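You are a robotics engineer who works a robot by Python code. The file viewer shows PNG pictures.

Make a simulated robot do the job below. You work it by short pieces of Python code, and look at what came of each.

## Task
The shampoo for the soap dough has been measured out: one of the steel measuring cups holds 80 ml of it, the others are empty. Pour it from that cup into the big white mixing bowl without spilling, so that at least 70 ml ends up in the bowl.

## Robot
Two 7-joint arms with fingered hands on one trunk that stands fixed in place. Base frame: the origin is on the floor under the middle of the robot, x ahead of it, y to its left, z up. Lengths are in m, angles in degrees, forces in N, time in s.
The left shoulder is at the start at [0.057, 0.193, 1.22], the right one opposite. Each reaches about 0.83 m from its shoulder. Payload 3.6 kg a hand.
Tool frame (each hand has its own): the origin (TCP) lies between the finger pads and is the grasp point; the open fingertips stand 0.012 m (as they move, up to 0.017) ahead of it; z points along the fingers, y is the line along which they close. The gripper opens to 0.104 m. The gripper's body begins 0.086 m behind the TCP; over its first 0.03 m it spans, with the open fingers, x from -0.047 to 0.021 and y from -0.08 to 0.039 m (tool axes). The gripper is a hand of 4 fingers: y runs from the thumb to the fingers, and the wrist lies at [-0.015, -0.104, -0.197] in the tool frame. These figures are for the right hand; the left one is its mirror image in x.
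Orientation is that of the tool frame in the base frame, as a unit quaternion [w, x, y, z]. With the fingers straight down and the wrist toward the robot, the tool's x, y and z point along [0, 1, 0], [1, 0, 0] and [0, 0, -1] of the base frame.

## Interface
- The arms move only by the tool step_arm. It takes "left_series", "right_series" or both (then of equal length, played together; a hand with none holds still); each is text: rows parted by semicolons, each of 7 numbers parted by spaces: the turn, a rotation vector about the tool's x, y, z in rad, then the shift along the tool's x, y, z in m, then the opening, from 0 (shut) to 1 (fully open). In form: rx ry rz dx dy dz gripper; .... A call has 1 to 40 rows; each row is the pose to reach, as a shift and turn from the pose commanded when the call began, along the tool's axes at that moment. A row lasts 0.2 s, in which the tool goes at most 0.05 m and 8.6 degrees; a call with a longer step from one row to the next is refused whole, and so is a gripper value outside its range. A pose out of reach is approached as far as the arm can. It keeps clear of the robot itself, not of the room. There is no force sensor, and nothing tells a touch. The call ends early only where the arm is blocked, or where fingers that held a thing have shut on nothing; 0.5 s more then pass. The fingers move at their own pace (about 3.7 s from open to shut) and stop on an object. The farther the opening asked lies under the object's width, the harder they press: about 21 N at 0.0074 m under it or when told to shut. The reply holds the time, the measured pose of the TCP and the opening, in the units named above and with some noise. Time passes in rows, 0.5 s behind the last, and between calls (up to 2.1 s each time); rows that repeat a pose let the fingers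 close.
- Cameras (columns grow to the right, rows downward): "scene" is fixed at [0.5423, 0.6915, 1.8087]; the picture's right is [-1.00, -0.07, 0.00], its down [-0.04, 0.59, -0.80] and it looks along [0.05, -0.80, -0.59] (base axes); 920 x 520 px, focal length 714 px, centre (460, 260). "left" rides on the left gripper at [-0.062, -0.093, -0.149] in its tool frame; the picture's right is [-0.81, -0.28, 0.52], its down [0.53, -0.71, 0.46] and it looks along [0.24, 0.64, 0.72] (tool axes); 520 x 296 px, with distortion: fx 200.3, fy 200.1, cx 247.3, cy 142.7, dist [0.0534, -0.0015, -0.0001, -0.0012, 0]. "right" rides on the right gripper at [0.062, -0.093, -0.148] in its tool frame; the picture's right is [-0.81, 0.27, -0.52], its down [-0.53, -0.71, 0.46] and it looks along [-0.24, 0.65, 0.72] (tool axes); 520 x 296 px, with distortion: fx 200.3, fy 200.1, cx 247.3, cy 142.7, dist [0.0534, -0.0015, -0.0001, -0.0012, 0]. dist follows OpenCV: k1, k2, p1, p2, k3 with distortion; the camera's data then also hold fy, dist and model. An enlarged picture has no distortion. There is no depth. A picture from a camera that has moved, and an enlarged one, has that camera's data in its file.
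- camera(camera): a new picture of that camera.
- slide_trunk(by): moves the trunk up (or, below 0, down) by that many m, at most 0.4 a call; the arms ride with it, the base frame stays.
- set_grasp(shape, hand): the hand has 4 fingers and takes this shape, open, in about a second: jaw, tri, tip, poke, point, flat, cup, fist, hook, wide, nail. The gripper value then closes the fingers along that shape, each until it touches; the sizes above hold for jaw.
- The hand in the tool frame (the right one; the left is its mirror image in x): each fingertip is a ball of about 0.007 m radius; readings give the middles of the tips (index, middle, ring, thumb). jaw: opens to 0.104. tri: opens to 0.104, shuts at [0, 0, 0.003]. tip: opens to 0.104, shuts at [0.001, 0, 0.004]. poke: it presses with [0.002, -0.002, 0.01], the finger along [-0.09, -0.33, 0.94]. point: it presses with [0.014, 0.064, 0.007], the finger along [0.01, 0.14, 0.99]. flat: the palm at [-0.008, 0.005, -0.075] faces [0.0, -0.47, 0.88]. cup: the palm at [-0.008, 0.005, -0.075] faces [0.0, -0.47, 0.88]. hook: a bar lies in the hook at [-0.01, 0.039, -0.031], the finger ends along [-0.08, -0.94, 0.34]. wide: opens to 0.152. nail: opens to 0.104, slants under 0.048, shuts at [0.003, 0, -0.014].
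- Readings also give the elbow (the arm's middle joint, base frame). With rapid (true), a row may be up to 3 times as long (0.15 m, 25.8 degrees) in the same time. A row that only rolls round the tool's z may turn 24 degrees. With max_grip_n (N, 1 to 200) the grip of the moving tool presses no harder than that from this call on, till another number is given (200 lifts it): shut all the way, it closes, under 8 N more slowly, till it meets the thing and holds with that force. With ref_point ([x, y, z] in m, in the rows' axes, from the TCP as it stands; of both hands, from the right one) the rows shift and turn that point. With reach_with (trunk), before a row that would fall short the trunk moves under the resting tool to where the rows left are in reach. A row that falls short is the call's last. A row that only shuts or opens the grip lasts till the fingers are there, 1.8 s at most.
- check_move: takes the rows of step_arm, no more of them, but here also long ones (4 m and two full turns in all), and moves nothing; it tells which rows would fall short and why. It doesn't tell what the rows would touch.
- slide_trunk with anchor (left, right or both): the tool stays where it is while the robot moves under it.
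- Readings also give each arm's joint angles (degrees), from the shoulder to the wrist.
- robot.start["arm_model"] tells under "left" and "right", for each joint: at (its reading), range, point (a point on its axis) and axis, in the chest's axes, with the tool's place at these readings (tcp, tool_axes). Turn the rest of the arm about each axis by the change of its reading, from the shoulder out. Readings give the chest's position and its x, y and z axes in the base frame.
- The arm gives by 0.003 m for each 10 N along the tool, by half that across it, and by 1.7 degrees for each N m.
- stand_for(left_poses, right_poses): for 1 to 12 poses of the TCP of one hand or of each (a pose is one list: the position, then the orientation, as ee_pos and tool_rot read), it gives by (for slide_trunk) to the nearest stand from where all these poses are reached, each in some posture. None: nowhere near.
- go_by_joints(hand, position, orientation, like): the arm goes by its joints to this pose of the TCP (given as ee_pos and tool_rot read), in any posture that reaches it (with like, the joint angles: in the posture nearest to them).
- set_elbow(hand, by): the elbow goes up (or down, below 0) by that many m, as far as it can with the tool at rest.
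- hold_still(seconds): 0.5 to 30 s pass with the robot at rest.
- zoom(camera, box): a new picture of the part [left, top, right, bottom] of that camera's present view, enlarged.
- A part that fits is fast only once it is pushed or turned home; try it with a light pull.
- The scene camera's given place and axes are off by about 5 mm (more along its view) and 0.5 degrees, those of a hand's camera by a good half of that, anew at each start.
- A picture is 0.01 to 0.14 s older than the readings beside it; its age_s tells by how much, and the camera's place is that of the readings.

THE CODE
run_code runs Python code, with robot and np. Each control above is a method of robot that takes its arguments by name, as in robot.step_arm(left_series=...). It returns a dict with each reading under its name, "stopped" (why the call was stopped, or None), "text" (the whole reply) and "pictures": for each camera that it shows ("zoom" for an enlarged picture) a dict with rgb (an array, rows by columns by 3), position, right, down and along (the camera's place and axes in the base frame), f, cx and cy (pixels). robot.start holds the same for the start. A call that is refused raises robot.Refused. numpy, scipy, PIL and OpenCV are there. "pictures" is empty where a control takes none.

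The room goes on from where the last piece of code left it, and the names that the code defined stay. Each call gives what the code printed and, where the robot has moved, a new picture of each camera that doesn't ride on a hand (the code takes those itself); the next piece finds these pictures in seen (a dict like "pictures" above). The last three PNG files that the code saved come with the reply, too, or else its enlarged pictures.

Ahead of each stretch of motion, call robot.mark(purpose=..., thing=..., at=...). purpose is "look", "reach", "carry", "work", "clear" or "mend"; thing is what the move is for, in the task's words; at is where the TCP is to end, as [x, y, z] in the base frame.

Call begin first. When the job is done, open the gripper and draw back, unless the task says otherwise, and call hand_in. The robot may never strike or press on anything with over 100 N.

Request:
begin()

```text
The code runs in /workdir/runs/start0.
t: 0.0
left_ee_pos: [0.4215, -0.0061, 1.2161]
left_tool_rot: [0.0, 0.706, 0.708, 0.0]
left_gripper_width: 0.104
left_shape: jaw
left_fingertips: [[-0.0061, 0.0584, 0.0028], [0.0109, 0.0591, 0.0041], [0.028, 0.0603, 0.0001], [0.0002, -0.0586, 0.0026]]
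left_joint angles: [136.1, 23.1, -75.2, 115.3, 81.8, -103.7, 89.6]
left_elbow: [0.3302, 0.2893, 1.3437]
right_ee_pos: [0.4541, -0.3716, 1.2703]
right_tool_rot: [0.001, 0.707, 0.707, 0.0]
right_gripper_width: 0.1038
right_shape: jaw
right_fingertips: [[0.006, 0.0582, 0.0033], [-0.011, 0.0593, 0.0041], [-0.0284, 0.0593, 0.0], [-0.0005, -0.0588, 0.0015]]
right_joint angles: [21.1, 116.3, 27.4, 100.6, 107.8, -72.5, 22.5]
right_elbow: [0.0879, -0.4664, 1.3684]
trunk travel left (down, up): [-0.449, 0.087]
chest position: [0.0399, 0.0002, 1.2283]
chest axes: [[0.9186, 0.0, -0.3952], [0.0, 1.0, 0.0], [0.3952, 0.0, 0.9186]]
at 0 s; pictures: scene
```

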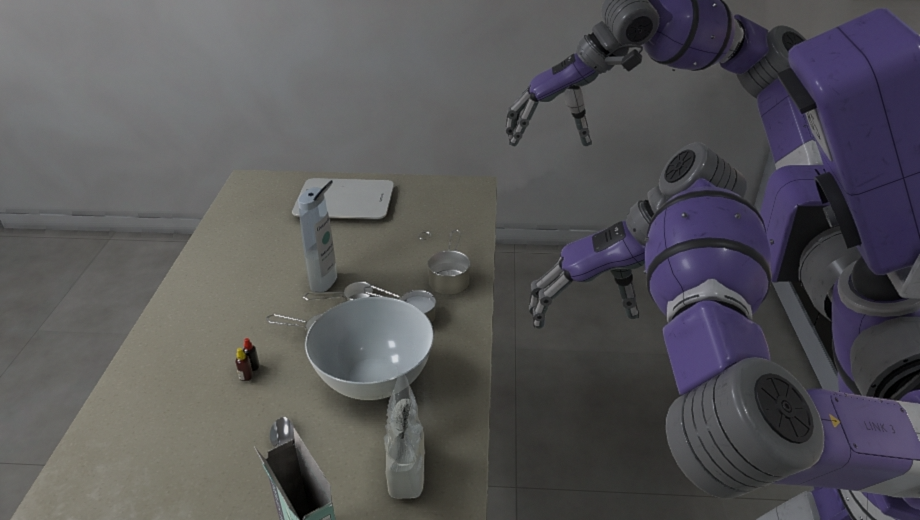

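```python
from PIL import Image
print(robot.start.keys())
print(robot.start['arm_model'])
z=robot.zoom(camera='scene', box=[250,215,490,350])
p=z['pictures']['zoom']; print({k:v for k,v in p.items() if k!='rgb'}, p['rgb'].shape)
Image.fromarray(p['rgb']).save('z1.png')
Z1=p
l=robot.camera(camera='left')['pictures']['left']
r=robot.camera(camera='right')['pictures']['right']
Image.fromarray(l['rgb']).resize((1040,592),Image.LANCZOS).save('l.png')
Image.fromarray(r['rgb']).resize((1040,592),Image.LANCZOS).save('r.png')
print({k:v for k,v in l.items() if k!='rgb'})
print({k:v for k,v in r.items() if k!='rgb'})
```

```text
dict_keys(['stopped', 'text', 't', 'left_ee_pos', 'left_tool_rot', 'left_gripper_width', 'left_shape', 'left_fingertips', 'left_joint angles', 'left_elbow', 'right_ee_pos', 'right_tool_rot', 'right_gripper_width', 'right_shape', 'right_fingertips', 'right_joint angles', 'right_elbow', 'trunk travel left (down, up)', 'chest position', 'chest axes', 'pictures', 'arm_model'])
{'left': {'at': [136.05, 23.12, -75.16, 115.27, 81.84, -103.7, 89.56], 'range': [[-66.0, 170.0], [-23.0, 147.0], [-147.0, 147.0], [2.0, 144.0], [-164.0, 164.0], [-115.0, 115.0], [-172.0, 172.0]], 'point': [[0.02, 0.1246, 0.0], [0.02, 0.1926, 0.0], [0.0797, 0.2294, 0.062], [0.2214, 0.2892, 0.2197], [0.2207, 0.199, 0.2544], [0.1814, 0.0087, 0.2789], [0.2291, 0.0087, 0.2516]], 'axis': [[0.0, -1.0, 0.0], [-0.72, 0.0, 0.694], [-0.6383, -0.3927, -0.6621], [0.7658, -0.2355, -0.5985], [0.2009, 0.9716, -0.1253], [-0.496, -0.0094, -0.8683], [-0.8683, -0.0003, 0.496]], 'slides': [False, False, False, False, False, False, False], 'tcp': [0.3552, -0.0063, 0.1389], 'tool_axes': [[-0.0011, 1.0, -0.0013], [0.9187, 0.0015, 0.3949], [0.395, -0.0008, -0.9187]]}, 'right': {'at': [21.11, 116.27, 27.42, 100.61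, 107.83, -72.55, 22.5], 'range': [[-66.0, 170.0], [-23.0, 147.0], [-147.0, 147.0], [2.0, 144.0], [-164.0, 164.0], [-115.0, 115.0], [-172.0, 172.0]], 'point': [[0.02, -0.1246, 0.0], [0.02, -0.1926, 0.0], [0.0051, -0.2765, 0.0386], [-0.0099, -0.4664, 0.1494], [0.0534, -0.4574, 0.2219], [0.1899, -0.3858, 0.3427], [0.2377, -0.3859, 0.3154]], 'axis': [[0.0, -1.0, 0.0], [-0.9329, 0.0, -0.3601], [-0.1594, -0.8967, 0.413], [-0.7162, 0.3929, 0.5767], [0.6971, 0.3654, 0.6168], [0.1892, -0.9236, 0.3333], [0.8688, -0.0008, -0.4952]], 'slides': [False, False, False, False, False, False, False], 'tcp': [0.3639, -0.371, 0.2029], 'tool_axes': [[0.0003, 1.0, -0.0009], [0.9183, 0.0001, 0.3958], [0.3958, -0.001, -0.9183]]}}
{'position': array([0.5423, 0.6915, 1.8087]), 'right': array([-0.9978, -0.0657,  0.    ]), 'down': array([-0.039 ,  0.5922, -0.8049]), 'along': array([ 0.0529, -0.8031, -0.5935]), 'f': 2738.3, 'cx': 805.0, 'cy': 173.8, 'age_s': 0.042} (520, 920, 3)
{'position': array([ 0.3277, -0.0676,  1.3642]), 'right': array([-0.2749, -0.8116, -0.5154]), 'down': array([-0.7139,  0.5314, -0.4561]), 'along': array([ 0.6441,  0.2426, -0.7255]), 'f': 200.3, 'cx': 247.3, 'cy': 142.7, 'fy': 200.1, 'dist': array([ 0.0534, -0.0015, -0.0001, -0.0012,  0.    ]), 'model': 'radial', 'age_s': 0.046}
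{'position': array([ 0.3597, -0.3095,  1.4183]), 'right': array([ 0.2736, -0.8099,  0.519 ]), 'down': array([-0.7128, -0.533 , -0.4558]), 'along': array([ 0.6458, -0.2453, -0.7231]), 'f': 200.3, 'cx': 247.3, 'cy': 142.7, 'fy': 200.1, 'dist': array([ 0.0534, -0.0015, -0.0001, -0.0012,  0.    ]), 'model': 'radial', 'age_s': 0.049}
at 0 s; pictures: z1.png, l.png, r.png
```

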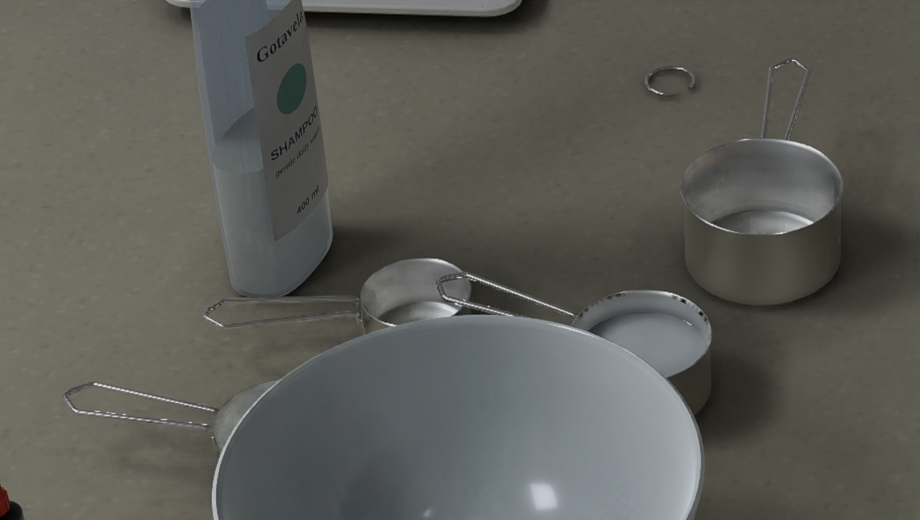

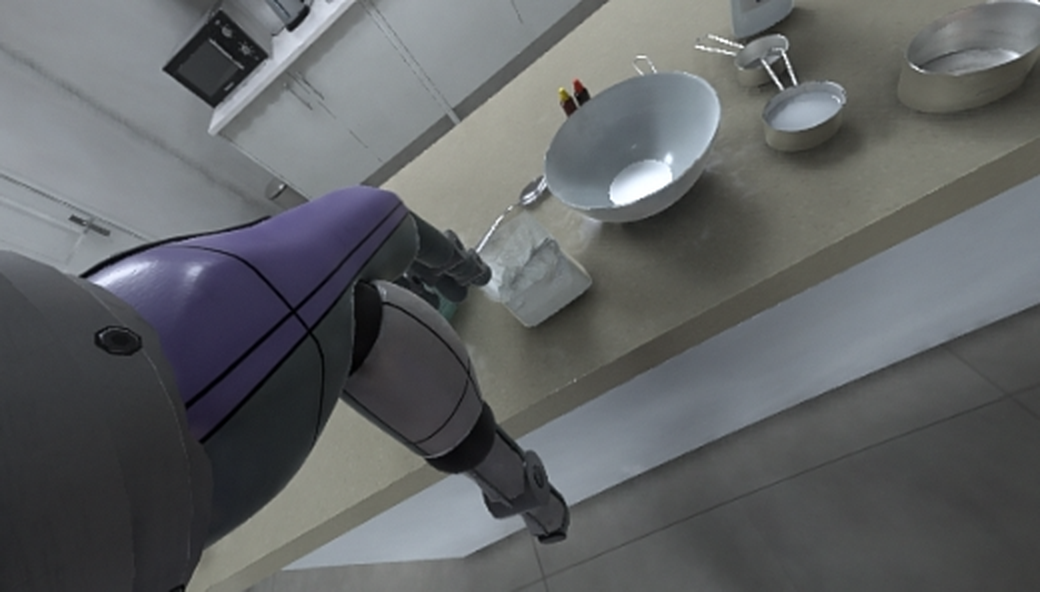

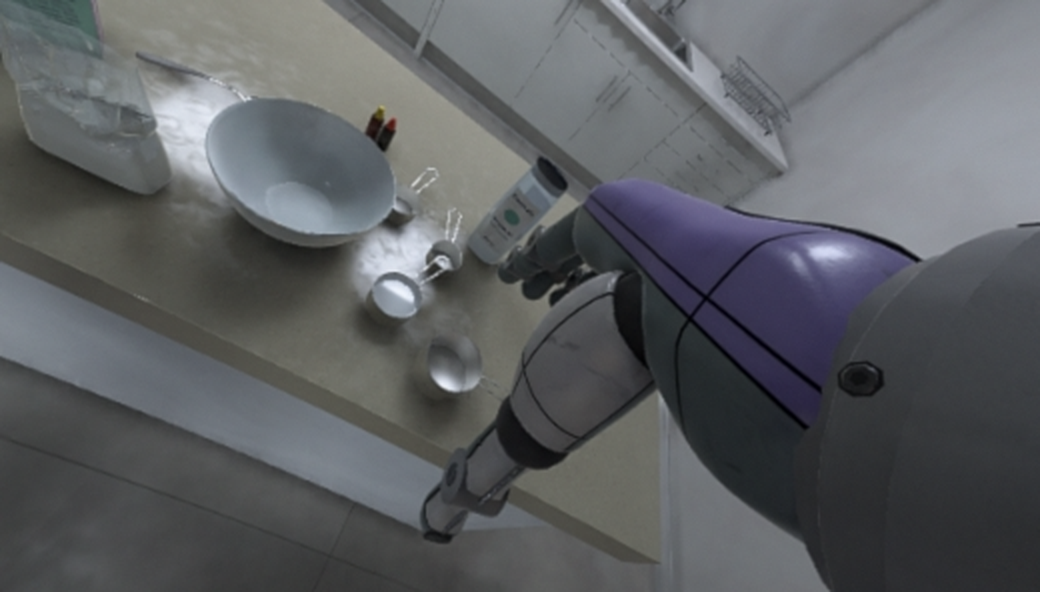

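```python
def zm(cam, box, name):
    p=robot.zoom(camera=cam, box=box)['pictures']['zoom']
    Image.fromarray(p['rgb']).save(name)
    print(name, p['rgb'].shape, {k:v for k,v in p.items() if k!='rgb'})
    return p
S1=zm('scene',[335,262,455,330],'s1.png')
L1=zm('left',[335,5,445,85],'l1.png')
R1=zm('right',[165,105,265,175],'r1.png')
```

```text
s1.png (520, 920, 3) {'position': array([0.5423, 0.6915, 1.8087]), 'right': array([-0.9978, -0.0657,  0.    ]), 'down': array([-0.039 ,  0.5922, -0.8049]), 'along': array([ 0.0529, -0.8031, -0.5935]), 'f': 5462.6, 'cx': 957.1, 'cy': -15.3, 'age_s': 0.042}
l1.png (295, 520, 3) {'position': array([ 0.3277, -0.0676,  1.3642]), 'right': array([-0.2749, -0.8116, -0.5154]), 'down': array([-0.7139,  0.5314, -0.4561]), 'along': array([ 0.6441,  0.2426, -0.7255]), 'f': 753.8, 'cx': -255.8, 'cy': 502.6, 'age_s': 0.046}
r1.png (295, 520, 3) {'position': array([ 0.3597, -0.3095,  1.4183]), 'right': array([ 0.2736, -0.8099,  0.519 ]), 'down': array([-0.7128, -0.533 , -0.4558]), 'along': array([ 0.6458, -0.2453, -0.7231]), 'f': 845.7, 'cx': 394.6, 'cy': 158.8, 'age_s': 0.049}
at 0 s; pictures: s1.png, l1.png, r1.png
```

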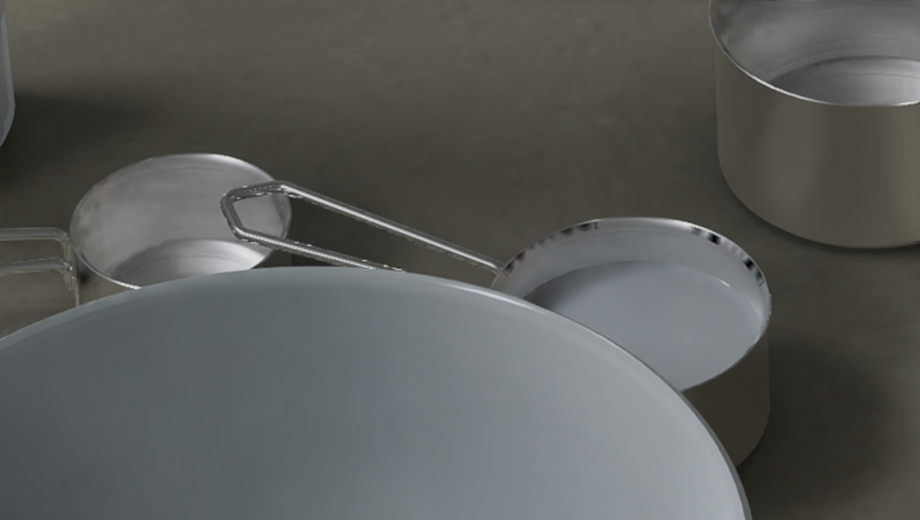

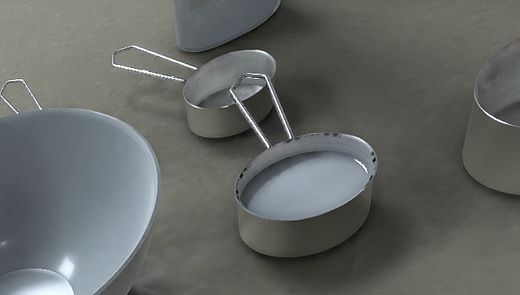

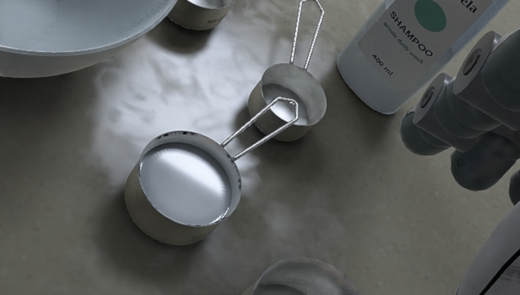

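```python
def up(p,name,s=2):
    im=Image.fromarray(p['rgb']); im.resize((im.width*s,im.height*s),Image.LANCZOS).save(name)
def ray(p,u,v):
    import cv2
    if 'dist' in p:
        K=np.array([[p['f'],0,p['cx']],[0,p['fy'],p['cy']],[0,0,1]])
        x,y=cv2.undistortPoints(np.array([[[u,v]]],float),K,np.array(p['dist']))[0,0]
    else:
        x,y=(u-p['cx'])/p['f'],(v-p['cy'])/p['f']
    d=np.array(p['along'])+x*np.array(p['right'])+y*np.array(p['down'])
    return np.array(p['position']),d/np.linalg.norm(d)
def tri(obs):
    A=np.zeros((3,3));b=np.zeros(3);rs=[ray(*o) for o in obs]
    for o,d in rs:
        M=np.eye(3)-np.outer(d,d);A+=M;b+=M@o
    X=np.linalg.solve(A,b)
    return X,[round(float(np.linalg.norm(np.cross(X-o,d))),4) for o,d in rs]
def proj(p,X):
    X=np.atleast_2d(X)-np.array(p['position'])
    x=X@np.array(p['right']);y=X@np.array(p['down']);z=X@np.array(p['along'])
    x=x/z;y=y/z
    if 'dist' in p:
        k1,k2,p1,p2,k3=p['dist'];r2=x*x+y*y
        g=1+k1*r2+k2*r2**2+k3*r2**3
        x,y=x*g+2*p1*x*y+p2*(r2+2*x*x),y*g+p1*(r2+2*y*y)+2*p2*x*y
    return np.stack([p['cx']+p['f']*x,p['cy']+p.get('fy',p['f'])*y],1)
def onz(p,u,v,z):
    o,d=ray(p,u,v);return o+d*(z-o[2])/d[2]
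print('handle tip',tri([(S1,224,200),(L1,244,75),(R1,296,101)]))
print('small handle tip',tri([(Z1,206,316),(L1,113,53)]))
L2=zm('left',[372,20,432,80],'l2.png');up(L2,'l2.png')
R2=zm('right',[176,122,234,168],'r2.png');up(R2,'r2.png')
S2=zm('scene',[290,280,460,410],'s2.png')
```

```text
handle tip (array([ 0.79752553, -0.38824389,  0.92787902]), [0.0062, 0.0025, 0.0058])
small handle tip (array([ 0.91738983, -0.36538909,  0.92094892]), [0.0016, 0.0016])
l2.png (295, 520, 3) {'position': array([ 0.3277, -0.0676,  1.3642]), 'right': array([-0.2749, -0.8116, -0.5154]), 'down': array([-0.7139,  0.5314, -0.4561]), 'along': array([ 0.6441,  0.2426, -0.7255]), 'f': 1011.8, 'cx': -492.0, 'cy': 598.8, 'age_s': 0.046}
r2.png (295, 520, 3) {'position': array([ 0.3597, -0.3095,  1.4183]), 'right': array([ 0.2736, -0.8099,  0.519 ]), 'down': array([-0.7128, -0.533 , -0.4558]), 'along': array([ 0.6458, -0.2453, -0.7231]), 'f': 1286.0, 'cx': 529.7, 'cy': 132.5, 'age_s': 0.049}
s2.png (520, 920, 3) {'position': array([0.5423, 0.6915, 1.8087]), 'right': array([-0.9978, -0.0657,  0.    ]), 'down': array([-0.039 ,  0.5922, -0.8049]), 'along': array([ 0.0529, -0.8031, -0.5935]), 'f': 2857.4, 'cx': 800.0, 'cy': -80.0, 'age_s': 0.042}
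at 0 s; pictures: l2.png, r2.png, s2.png
```

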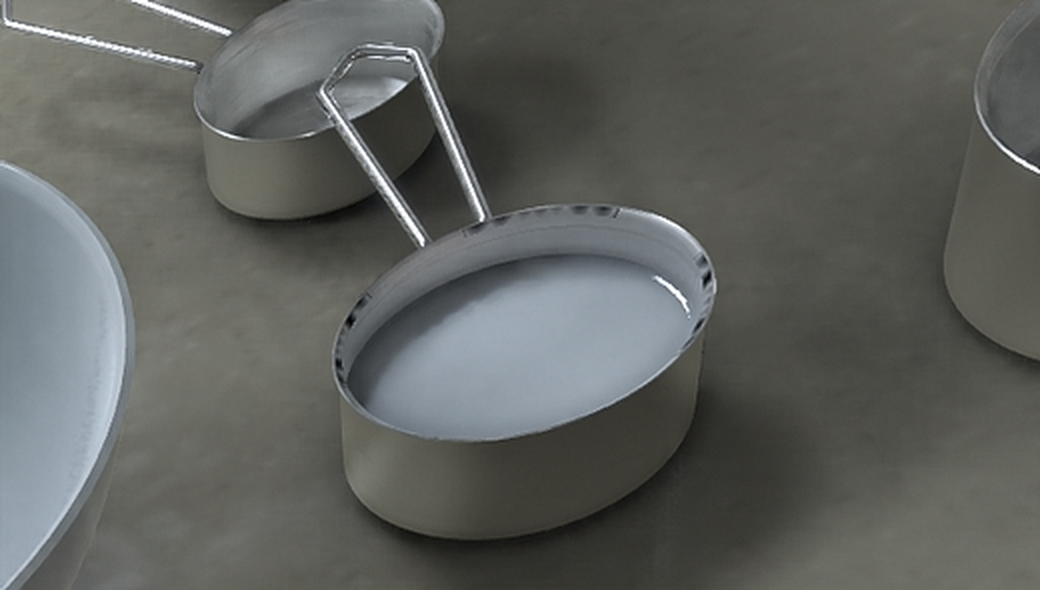

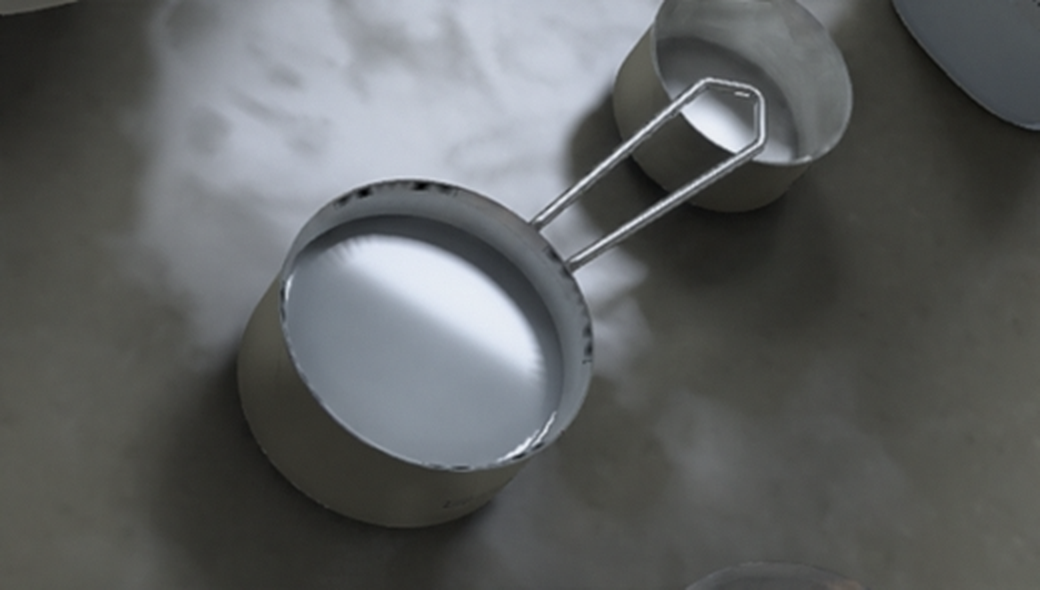

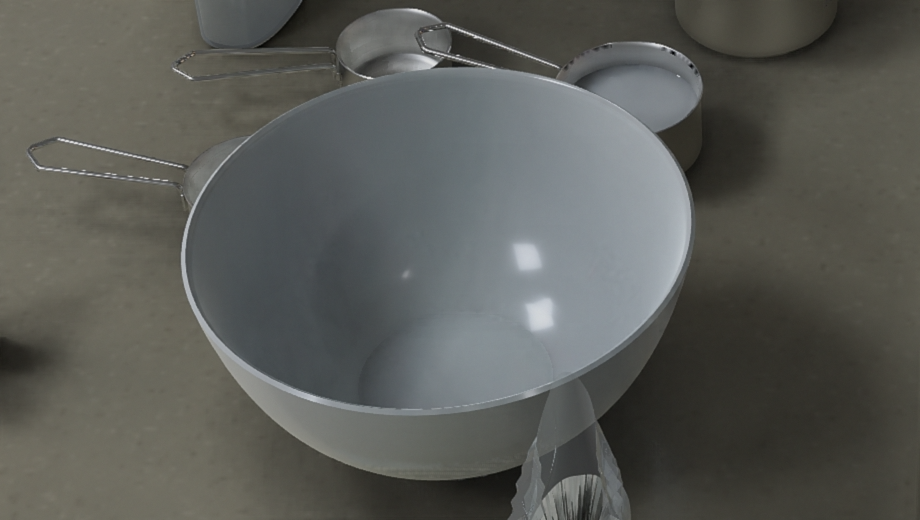

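```python
L3=zm('left',[262,22,372,120],'l3.png');up(L3,'l3.png')
R3=zm('right',[92,40,225,130],'r3.png');up(R3,'r3.png')
R4=zm('right',[178,125,268,208],'r4.png');up(R4,'r4.png')
```

```text
l3.png (295, 520, 3) {'position': array([ 0.3277, -0.0676,  1.3642]), 'right': array([-0.2749, -0.8116, -0.5154]), 'down': array([-0.7139,  0.5314, -0.4561]), 'along': array([ 0.6441,  0.2426, -0.7255]), 'f': 614.5, 'cx': 49.7, 'cy': 363.7, 'age_s': 0.046}
r3.png (295, 520, 3) {'position': array([ 0.3597, -0.3095,  1.4183]), 'right': array([ 0.2736, -0.8099,  0.519 ]), 'down': array([-0.7128, -0.533 , -0.4558]), 'along': array([ 0.6458, -0.2453, -0.7231]), 'f': 664.3, 'cx': 545.6, 'cy': 336.0, 'age_s': 0.049}
r4.png (295, 520, 3) {'position': array([ 0.3597, -0.3095,  1.4183]), 'right': array([ 0.2736, -0.8099,  0.519 ]), 'down': array([-0.7128, -0.533 , -0.4558]), 'along': array([ 0.6458, -0.2453, -0.7231]), 'f': 715.0, 'cx': 345.8, 'cy': 63.1, 'age_s': 0.049}
at 0 s; pictures: l3.png, r3.png, r4.png
```

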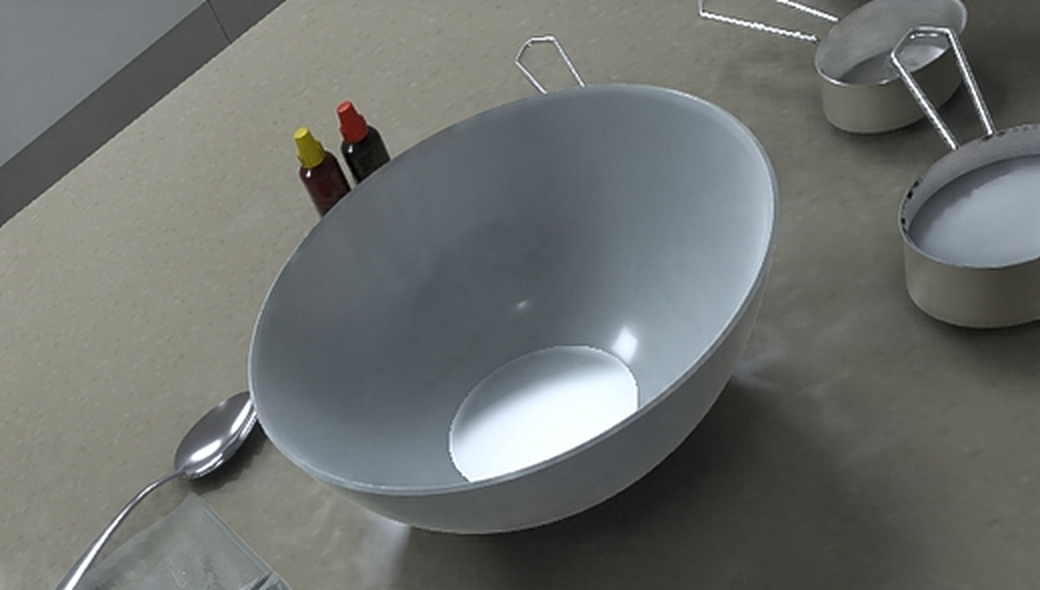

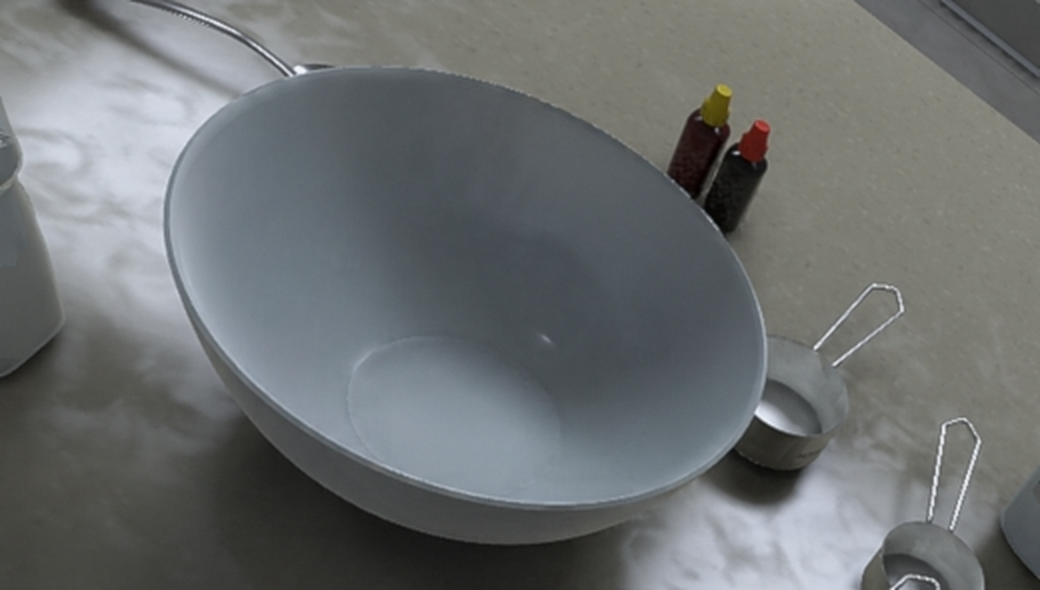

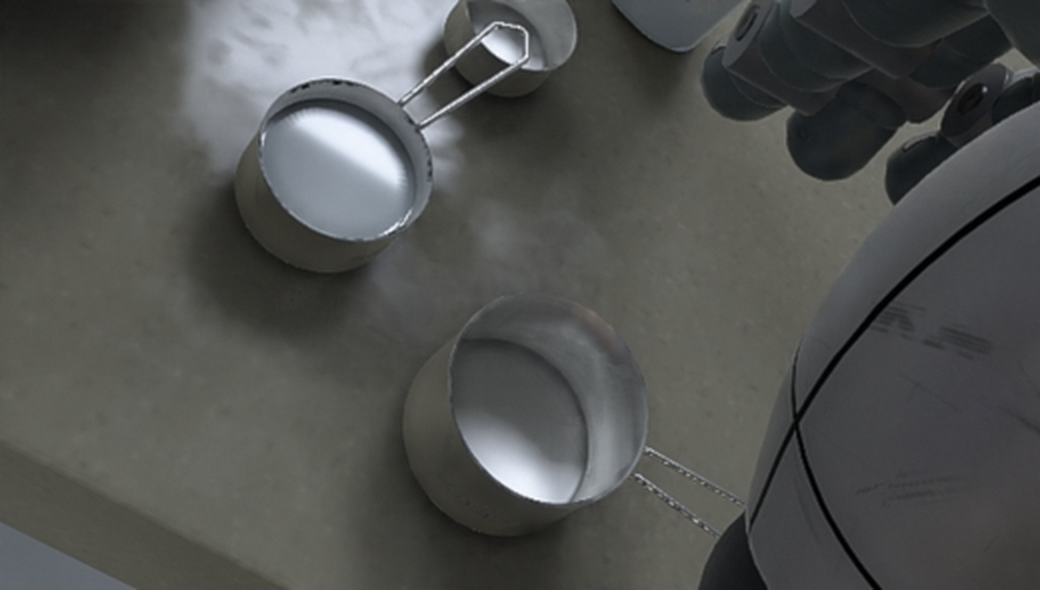

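```python
from scipy.optimize import least_squares
from scipy.spatial.transform import Rotation as Rot, Slerp
np.set_printoptions(precision=4,suppress=True,linewidth=160)
def h(pts): return [((u+.5)/2-.5,(v+.5)/2-.5) for u,v in pts]
circ={
'cup':[('S',S1,[(493,284),(520,255),(560,231),(600,219),(640,217),(690,222),(730,241),(760,269),(771,300),(765,331),(745,357),(715,377),(685,390)]),
       ('L',L2,h([(333,360),(345,320),(380,277),(425,246),(490,219),(560,205),(620,206),(680,226),(708,256),(716,290),(700,333),(660,372),(600,408),(540,431),(470,441),(410,435),(360,411),(340,388)])),
       ('R',R2,h([(281,290),(290,249),(320,210),(360,187),(410,179),(460,187),(510,211),(560,256),(585,300),(594,350),(586,395),(560,437),(520,461),(460,472),(410,464),(360,439),(320,400),(291,350)]))],
'cupbase':[('L',L2,h([(346,485),(370,514),(420,534),(480,540),(540,531),(600,511),(650,480),(685,443)])),
       ('R',R2,h([(238,380),(248,425),(280,470),(330,507),(400,527),(450,522),(490,503)]))],
'bowl':[('S',S2,[(181,260),(192,210),(240,146),(300,105),(380,76),(460,67),(540,76),(610,101),(660,139),(688,185),(695,225),(685,275),(650,326),(600,366),(520,399),(420,415),(330,406),(260,380),(210,335),(188,295)]),
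        ('L',L3,h([(248,375),(262,310),(300,243),(380,169),(460,121),(550,92),(630,84),(700,97),(750,131),(778,195),(768,265),(730,335),(670,394),(600,439),(520,475),(420,495),(340,487),(280,452),(255,415)])),
        ('R',R3,h([(164,220),(178,160),(230,101),(300,73),(380,66),(470,78),(560,108),(640,153),(710,215),(752,285),(767,360),(752,420),(700,474),(630,502),(560,510),(470,500),(380,473),(290,420),(220,352),(178,283)]))],
'big':[('S',Z1,[(681,190),(690,164),(720,145),(760,138),(800,143),(830,160),(843,187),(833,212),(800,230),(760,235),(720,229),(692,212)]),
       ('R',R4,h([(449,375),(462,330),(490,303),(530,293),(580,303),(620,336),(644,385),(647,425),(634,468),(600,497),(560,505),(510,490),(472,455),(453,415)]))],
'small':[('S',S1,[(70,235),(85,197),(130,166),(195,153),(250,165),(285,195),(291,218),(100,273),(135,287)]),
       ('L',L2,h([(194,100),(205,62),(240,25),(275,3),(441,12),(444,32),(432,62),(330,126),(270,139),(220,132)])),
       ('R',R2,h([(651,45),(658,12),(800,4),(835,42),(852,95),(843,135),(810,160),(780,165),(665,90)]))],
}
pts={
'htip':[('S',S1,(224,200)),('L',L2,h([(358,48)])[0]),('R',R2,h([(757,90)])[0])],
'hL':[('S',S1,(240,233)),('L',L2,h([(323,94)])[0]),('R',R2,h([(706,82)])[0])],
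'hR':[('S',S1,(280,186)),('L',L2,h([(415,52)])[0]),('R',R2,h([(761,145)])[0])],
'yel':[('L',L3,h([(302,131)])[0]),('R',R3,h([(723,89)])[0])],
'red':[('L',L3,h([(345,105)])[0]),('R',R3,h([(761,125)])[0])],
'stip':[('S',S2,(174,67)),('L',L1,(114,53)),('R',R3,h([(964,420)])[0])],
'mtip':[('S',S2,(28,150)),('L',L3,h([(531,40)])[0]),('R',R3,h([(897,290)])[0])],
}
def corr(p,e):
    R=Rot.from_rotvec(e[3:]).as_matrix();q=dict(p)
    q['position']=np.array(p['position'])+e[:3]
    for k in('right','down','along'): q[k]=R@np.array(p[k])
    return q
cn=['cup','bowl','big','small'];pn=list(pts)
def unpack(x):
    E={c:x[6*i:6*i+6] for i,c in enumerate('SLR')}
    C={c:x[18+4*i:22+4*i] for i,c in enumerate(cn)}
    C['cupbase']=np.array([C['cup'][0],C['cup'][1],x[34],x[35]])
    P={c:x[36+3*i:39+3*i] for i,c in enumerate(pn)}
    return E,C,P
def res(x):
    E,C,P=unpack(x);r=[]
    for c in 'SLR':
        s=1 if c=='S' else .6
        r+=list(E[c][:3]/(.005*s))+list(E[c][3:]/np.radians(.4*s))
    for n,obs in circ.items():
        for c,p,uv in obs:
            q=corr(p,E[c])
            for u,v in uv:
                X=onz(q,u,v,C[n][2]); r.append((np.hypot(*(X[:2]-C[n][:2]))-C[n][3])/.0008)
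    for n,obs in pts.items():
        for c,p,uv in obs:
            o,d=ray(corr(p,E[c]),*uv); r+=list(np.cross(P[n]-o,d)/.0008)
    return np.array(r)
x0=np.r_[np.zeros(18),.69,-.35,.92,.037,.77,-.16,.98,.115,.63,-.47,.94,.045,.81,-.39,.91,.028,.88,.035,np.concatenate([tri([(p,*uv) for c,p,uv in pts[n]])[0] for n in pn])]
sol=least_squares(res,x0)
E,C,P=unpack(sol.x);print(np.sqrt(np.mean(sol.fun**2)))
cov=np.linalg.inv(sol.jac.T@sol.jac);print('sd cup',np.sqrt(np.diag(cov))[18:22])
for d in(E,C,P):
    for k,v in d.items():print(k,v)
```

```text
0.44260911658274454
sd cup [0.0029 0.0029 0.0039 0.0002]
S [-0.0053  0.0028 -0.0024 -0.0003 -0.0019 -0.0084]
L [ 0.001  -0.0027  0.0009  0.0026  0.0028  0.0023]
R [ 0.0009  0.0017 -0.0001 -0.0021 -0.0037 -0.0031]
cup [ 0.6801 -0.3449  0.9367  0.0355]
bowl [ 0.737  -0.1707  1.0032  0.1054]
big [ 0.6272 -0.455   0.9495  0.0426]
small [ 0.7991 -0.3807  0.9299  0.0281]
cupbase [ 0.6801 -0.3449  0.9032  0.035 ]
htip [ 0.7879 -0.3837  0.9353]
hL [ 0.782  -0.3711  0.9343]
hR [ 0.7747 -0.3904  0.9345]
yel [ 0.9568 -0.1669  0.9714]
red [ 0.9518 -0.1916  0.9711]
stip [ 0.9026 -0.358   0.929 ]
mtip [ 0.9553 -0.2916  0.9317]
at 0 s; pictures: none, as the robot has not moved
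```

```python
S3=zm('scene',[490,0,690,155],'s3.png')
S4=zm('scene',[510,200,680,335],'s4.png')
S5=zm('scene',[330,360,500,510],'s5.png')
```

```text
s3.png (520, 920, 3) {'position': array([0.5423, 0.6915, 1.8087]), 'right': array([-0.9978, -0.0657,  0.    ]), 'down': array([-0.039 ,  0.5922, -0.8049]), 'along': array([ 0.0529, -0.8031, -0.5935]), 'f': 2396.5, 'cx': 23.9, 'cy': 872.3, 'age_s': 0.042}
s4.png (520, 920, 3) {'position': array([0.5423, 0.6915, 1.8087]), 'right': array([-0.9978, -0.0657,  0.    ]), 'down': array([-0.039 ,  0.5922, -0.8049]), 'along': array([ 0.0529, -0.8031, -0.5935]), 'f': 2751.5, 'cx': -60.0, 'cy': 231.1, 'age_s': 0.042}
s5.png (520, 920, 3) {'position': array([0.5423, 0.6915, 1.8087]), 'right': array([-0.9978, -0.0657,  0.    ]), 'down': array([-0.039 ,  0.5922, -0.8049]), 'along': array([ 0.0529, -0.8031, -0.5935]), 'f': 2476.4, 'cx': 616.0, 'cy': -346.7, 'age_s': 0.042}
at 0 s; pictures: s3.png, s4.png, s5.png
```

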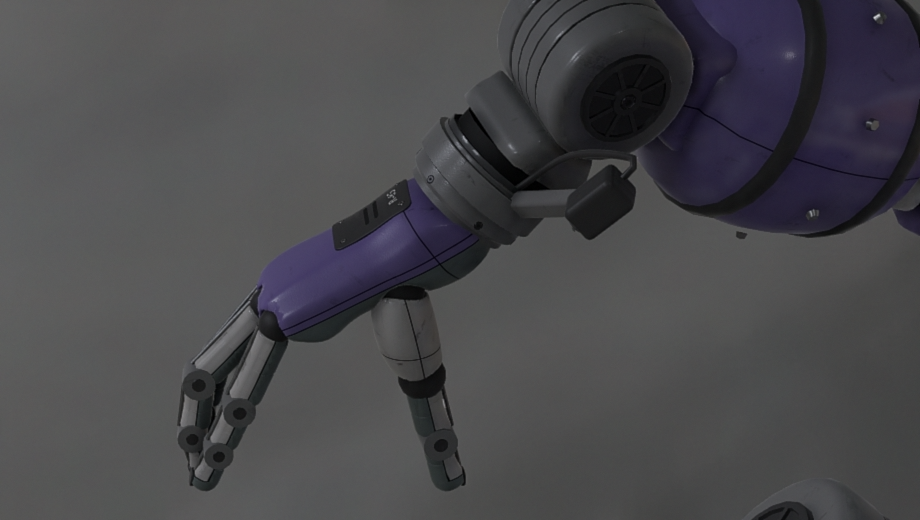

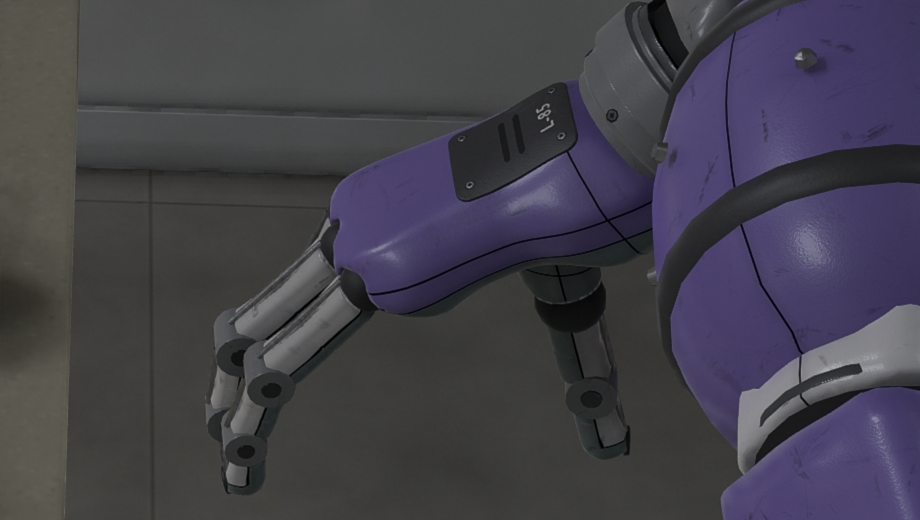

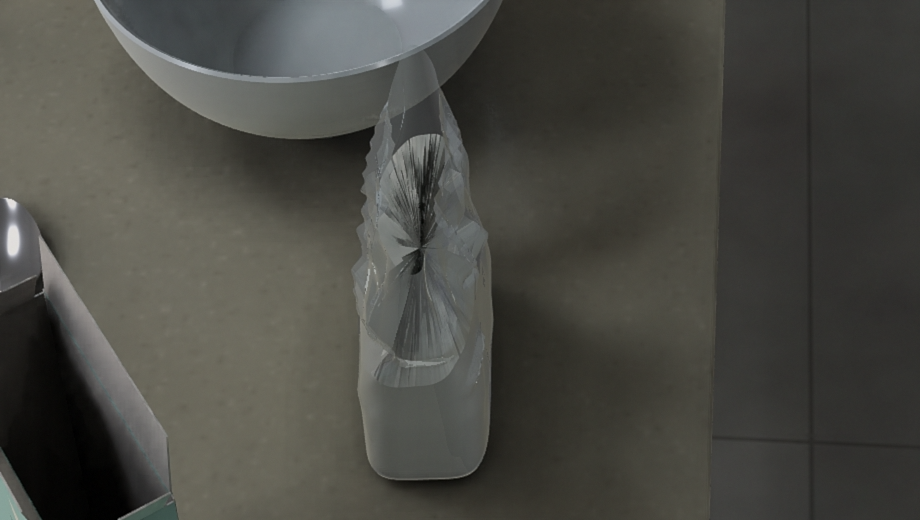

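```python
L5=zm('left',[215,85,325,175],'l5.png');up(L5,'l5.png')
R5=zm('right',[0,0,110,110],'r5.png');up(R5,'r5.png')
Sc=corr(robot.start['pictures']['scene'],E['S'])
for n,uv in {'edge1':(496,178),'edge2':(488,510),'bagfront':(405,498),'bottle':(322,288),'ring':(424,236)}.items(): print(n,onz(Sc,*uv,.901))
```

```text
l5.png (295, 520, 3) {'position': array([ 0.3277, -0.0676,  1.3642]), 'right': array([-0.2749, -0.8116, -0.5154]), 'down': array([-0.7139,  0.5314, -0.4561]), 'along': array([ 0.6441,  0.2426, -0.7255]), 'f': 658.8, 'cx': 186.0, 'cy': 189.0, 'age_s': 0.046}
r5.png (295, 520, 3) {'position': array([ 0.3597, -0.3095,  1.4183]), 'right': array([ 0.2736, -0.8099,  0.519 ]), 'down': array([-0.7128, -0.533 , -0.4558]), 'along': array([ 0.6458, -0.2453, -0.7231]), 'f': 559.2, 'cx': 741.6, 'cy': 380.4, 'age_s': 0.049}
edge1 [ 0.5382 -0.8866  0.901 ]
edge2 [0.5336 0.075  0.901 ]
bagfront [0.6561 0.0616 0.901 ]
bottle [ 0.8833 -0.4213  0.901 ]
ring [ 0.6948 -0.6184  0.901 ]
at 0 s; pictures: l5.png, r5.png
```

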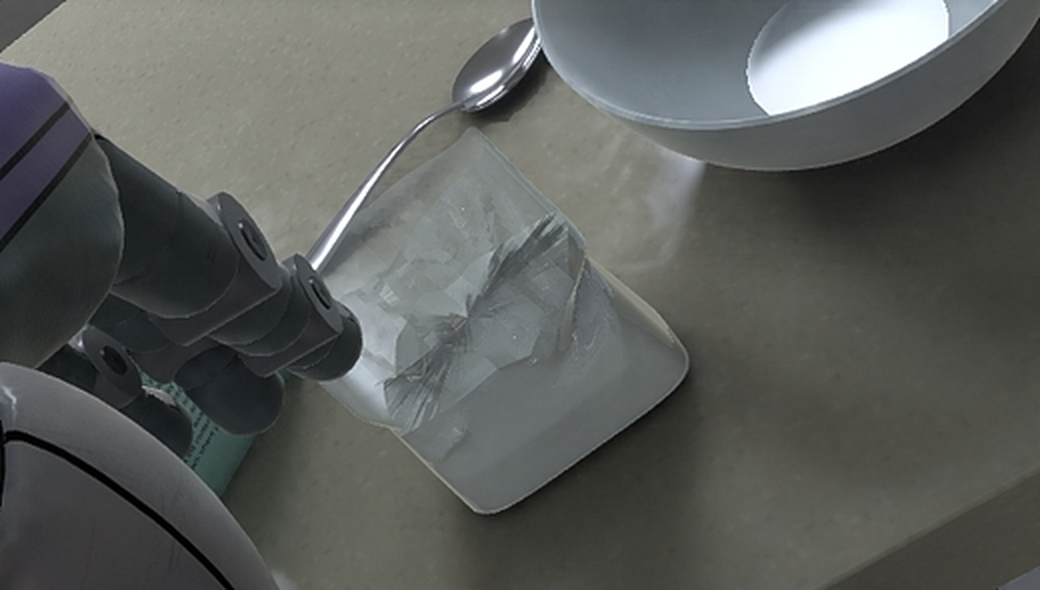

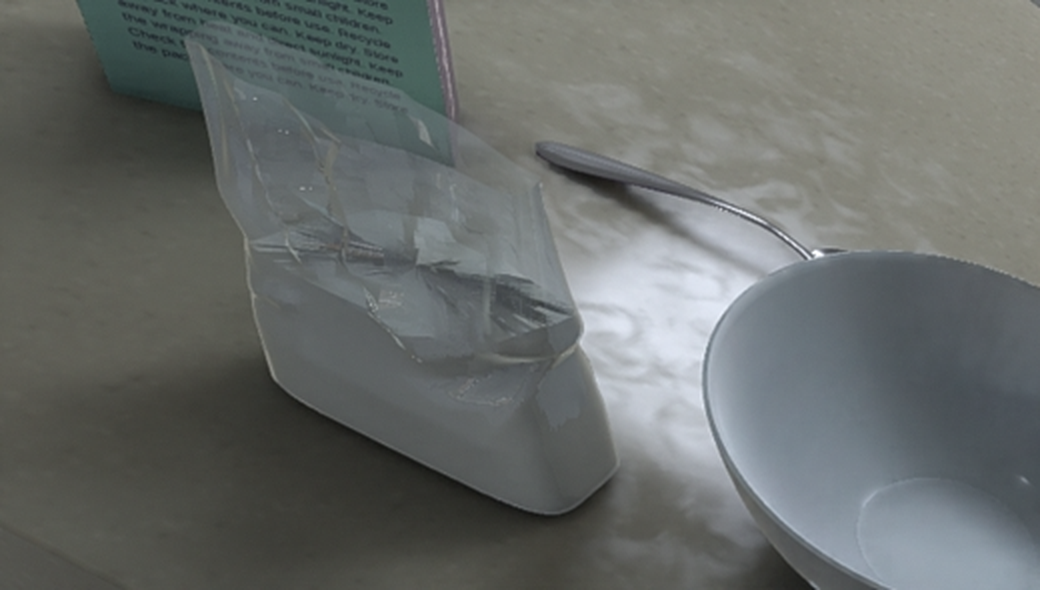

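```python
print('bag corner',tri([(corr(L5,E['L']),*h([(473,128)])[0]),(corr(R5,E['R']),*h([(540,184)])[0]),(corr(S5,E['S']),415,52)]))
for uv in [(553,515),(618,468),(275,385)]: print(onz(corr(R5,E['R']),*h([uv])[0],.901))
def q2R(q): return Rot.from_quat([q[1],q[2],q[3],q[0]]).as_matrix()
def R2q(R):
    q=Rot.from_matrix(R).as_quat();return [float(q[3]),*map(float,q[:3])]
def Rz(a): return Rot.from_euler('z',a,degrees=True).as_matrix()
def az(a): return np.array([np.cos(np.radians(a)),np.sin(np.radians(a)),0])
def Rgrasp(psi,pitch):
    p=np.radians(pitch);z=az(psi)*np.cos(p)-np.array([0,0,np.sin(p)]);y=az(psi-90);return np.stack([np.cross(y,z),y,z],1)
AM=robot.start['arm_model']['right']
def fk(q,st,all=False):
    R=np.eye(3);t=np.zeros(3);ps=[]
    for i in range(7):
        a=np.array(AM['axis'][i]);p=np.array(AM['point'][i]);ps.append(R@p+t)
        Ri=Rot.from_rotvec(a/np.linalg.norm(a)*np.radians(q[i]-AM['at'][i])).as_matrix()
        t=R@(p-Ri@p)+t;R=R@Ri
    Cx=np.array(st['chest axes']).T;cp=np.array(st['chest position'])
    out=(Cx@(R@np.array(AM['tcp'])+t)+cp, Cx@R@np.array(AM['tool_axes']).T)
    return out+([Cx@p+cp for p in ps],) if all else out
print(fk(AM['at'],robot.start,True))
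cup=np.array([.680,-.345,.9015])
for psi,pit in[(22,60),(22,52),(30,55)]:
    Rg=Rgrasp(psi,pit);pg=cup+[0,0,.029]
    r=robot.stand_for(right_poses=[[*map(float,pg),*R2q(Rg)]]);print(psi,pit,r['text'], pg+Rg@[-.015,-.104,-.197])
```

```text
bag corner (array([ 0.6653, -0.0331,  1.0608]), [0.0014, 0.0006, 0.0016])
[ 0.6456 -0.0417  0.901 ]
[ 0.6832 -0.0413  0.901 ]
[0.6336 0.0607 0.901 ]
(array([ 0.4544, -0.3708,  1.2709]), array([[-0.0001,  1.    ,  0.0007],
       [ 1.    ,  0.0001, -0.001 ],
       [-0.0009,  0.0007, -1.    ]]), [array([ 0.0583, -0.1244,  1.2204]), array([ 0.0583, -0.1924,  1.2204]), array([ 0.0598, -0.2763,  1.2617]), array([ 0.0898, -0.4662,  1.3695]), array([ 0.1766, -0.4572,  1.411 ]), array([ 0.3498, -0.3856,  1.4681]), array([ 0.3829, -0.3857,  1.4241])])
22 60 by: -0.1 [ 0.5377 -0.2903  1.0936]
22 52 by: -0.1 [ 0.5176 -0.2984  1.0765]
30 55 by: -0.1 [ 0.5195 -0.3176  1.0833]
at 0 s; pictures: scene
```

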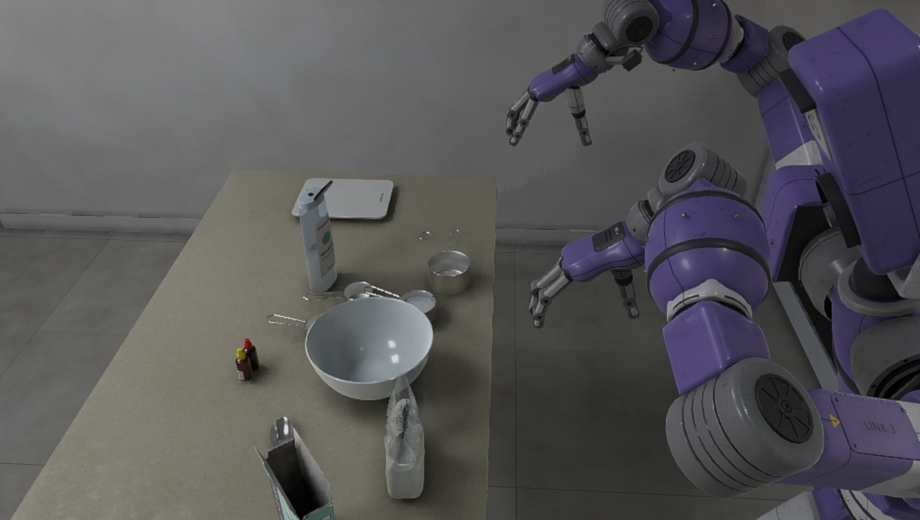

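```python
st=robot.start
def rows(p0,R0,poses):
    out=[]
    for p,R,g in poses:
        rv=Rot.from_matrix(R0.T@R).as_rotvec();d=R0.T@(np.array(p)-p0)
        out.append(' '.join(f'{v:.5f}' for v in[*rv,*d,g]))
    return '; '.join(out)
def tiltR(l_az,th):
    return Rot.from_rotvec(az(l_az+90)*np.radians(th)).as_matrix()
psi,pit,dl=22,58,15
Rg=Rgrasp(psi,pit);pg=cup+[0,0,.029]
laz=psi+dl
lip0=cup+az(laz)*.0355+[0,0,.035]
def pourpose(lip,yaw,th):
    M=tiltR(yaw,th)@Rz(yaw-laz)
    return np.array(lip)+M@(pg-lip0),M@Rg,M
p0=np.array(st['right_ee_pos']);R0=q2R(st['right_tool_rot'])
seq=[(pg-Rg[:,2]*.08,Rg,.9),(pg,Rg,.9),(pg+[0,0,.13],Rg,.9)]
for lip,yaw,th in[((.72,-.19,1.06),55,0),((.72,-.19,1.05),60,20),((.73,-.19,1.03),80,50),((.73,-.19,1.02),100,80),((.73,-.19,1.01),125,110)]:
    p,R,M=pourpose(lip,yaw,th);seq.append((p,R,.9))
    print(th,'tcp',p,'wrist',p+R@[-.015,-.104,-.197],'cam',p+R@[.062,-.093,-.148],'htip',np.array(lip)+M@(P['htip']-lip0))
r=robot.check_move(right_series=rows(p0,R0,seq));print(r['text']);print(r.keys())
print(robot.stand_for(right_poses=[[*map(float,p),*R2q(R)] for p,R,g in seq])['text'])
lo,hi=np.array(AM['range']).T
def ik(p,R,q0,st,w=.0005):
    def f(q):
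        pp,RR=fk(q,st);return np.r_[(pp-p)*10,Rot.from_matrix(RR@R.T).as_rotvec()*2,w*np.radians(q-q0)*10]
    s=least_squares(f,np.clip(q0,lo+.1,hi-.1),bounds=(lo,hi));return s.x,np.linalg.norm(s.fun[:6])
q=np.array(AM['at'])
for p,R,g in seq:
    q,e=ik(p,R,q,st);print(q.round(0),round(e,4),fk(q,st,True)[2][3])
```

```text
0 tcp [ 0.6996 -0.2191  1.054 ] wrist [ 0.5431 -0.2147  1.2131] cam [ 0.6201 -0.1645  1.2124] htip [ 0.8142 -0.2225  1.0588]
20 tcp [ 0.7023 -0.2207  1.0565] wrist [ 0.5758 -0.1783  1.2355] cam [ 0.6454 -0.1262  1.2056] htip [ 0.8156 -0.216   1.0395]
50 tcp [ 0.7252 -0.217   1.0533] wrist [ 0.608  -0.1288  1.2217] cam [ 0.6512 -0.0813  1.1558] htip [ 0.8272 -0.1902  1.0082]
80 tcp [ 0.7321 -0.2019  1.0539] wrist [ 0.5787 -0.085   1.1664] cam [ 0.61   -0.0652  1.0823] htip [ 0.8237 -0.1699  0.9928]
110 tcp [ 0.7263 -0.1847  1.0454] wrist [ 0.5165 -0.113   1.072 ] cam [ 0.5617 -0.1179  0.9921] htip [ 0.8145 -0.1437  0.9847]
right hand would fall short: row 6, 7, 8 (row 6: joint 2 at its end (1 is at the shoulder); short by 0.025 m and 36.0 degrees; another posture of the arm reaches the last pose; with reach_with the robot looks for a place from which the rows are in reach)
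right fingertips at the last pose, as now bent (base frame): [[0.771, -0.148, 1.053], [0.771, -0.153, 1.069], [0.768, -0.156, 1.086], [0.683, -0.222, 1.031]]
dict_keys(['stopped', 'text', 'right hand would fall short', 'right fingertips at the last pose, as now bent (base frame)', 'pictures'])
by: -0.1
[-43. 129.  44.  93.  49. -54. 143.] 0.0001 [ 0.2598 -0.4237  1.2842]
[-56. 138.  46.  79.  47. -48. 147.] 0.0 [ 0.3054 -0.3835  1.2446]
[-41. 134.  49.  84.  60. -56. 132.] 0.0 [ 0.2774 -0.3999  1.3048]
[-44. 144.  52.  84.  61. -49. 126.] 0.0 [ 0.3096 -0.3594  1.305 ]
[-60. 147.  82.  73.  54. -73.  95.] 0.0002 [ 0.3344 -0.3381  1.2466]
[-66. 147.  88.  76.  39. -74.  64.] 0.3637 [ 0.3358 -0.3379  1.2229]
[-66. 147.  80.  84.  21. -71.  48.] 0.4432 [ 0.3356 -0.3382  1.2188]
[-66. 147.  64.  90.  -9. -65.  46.] 0.2304 [ 0.3343 -0.3403  1.211 ]
at 0 s; pictures: scene
```

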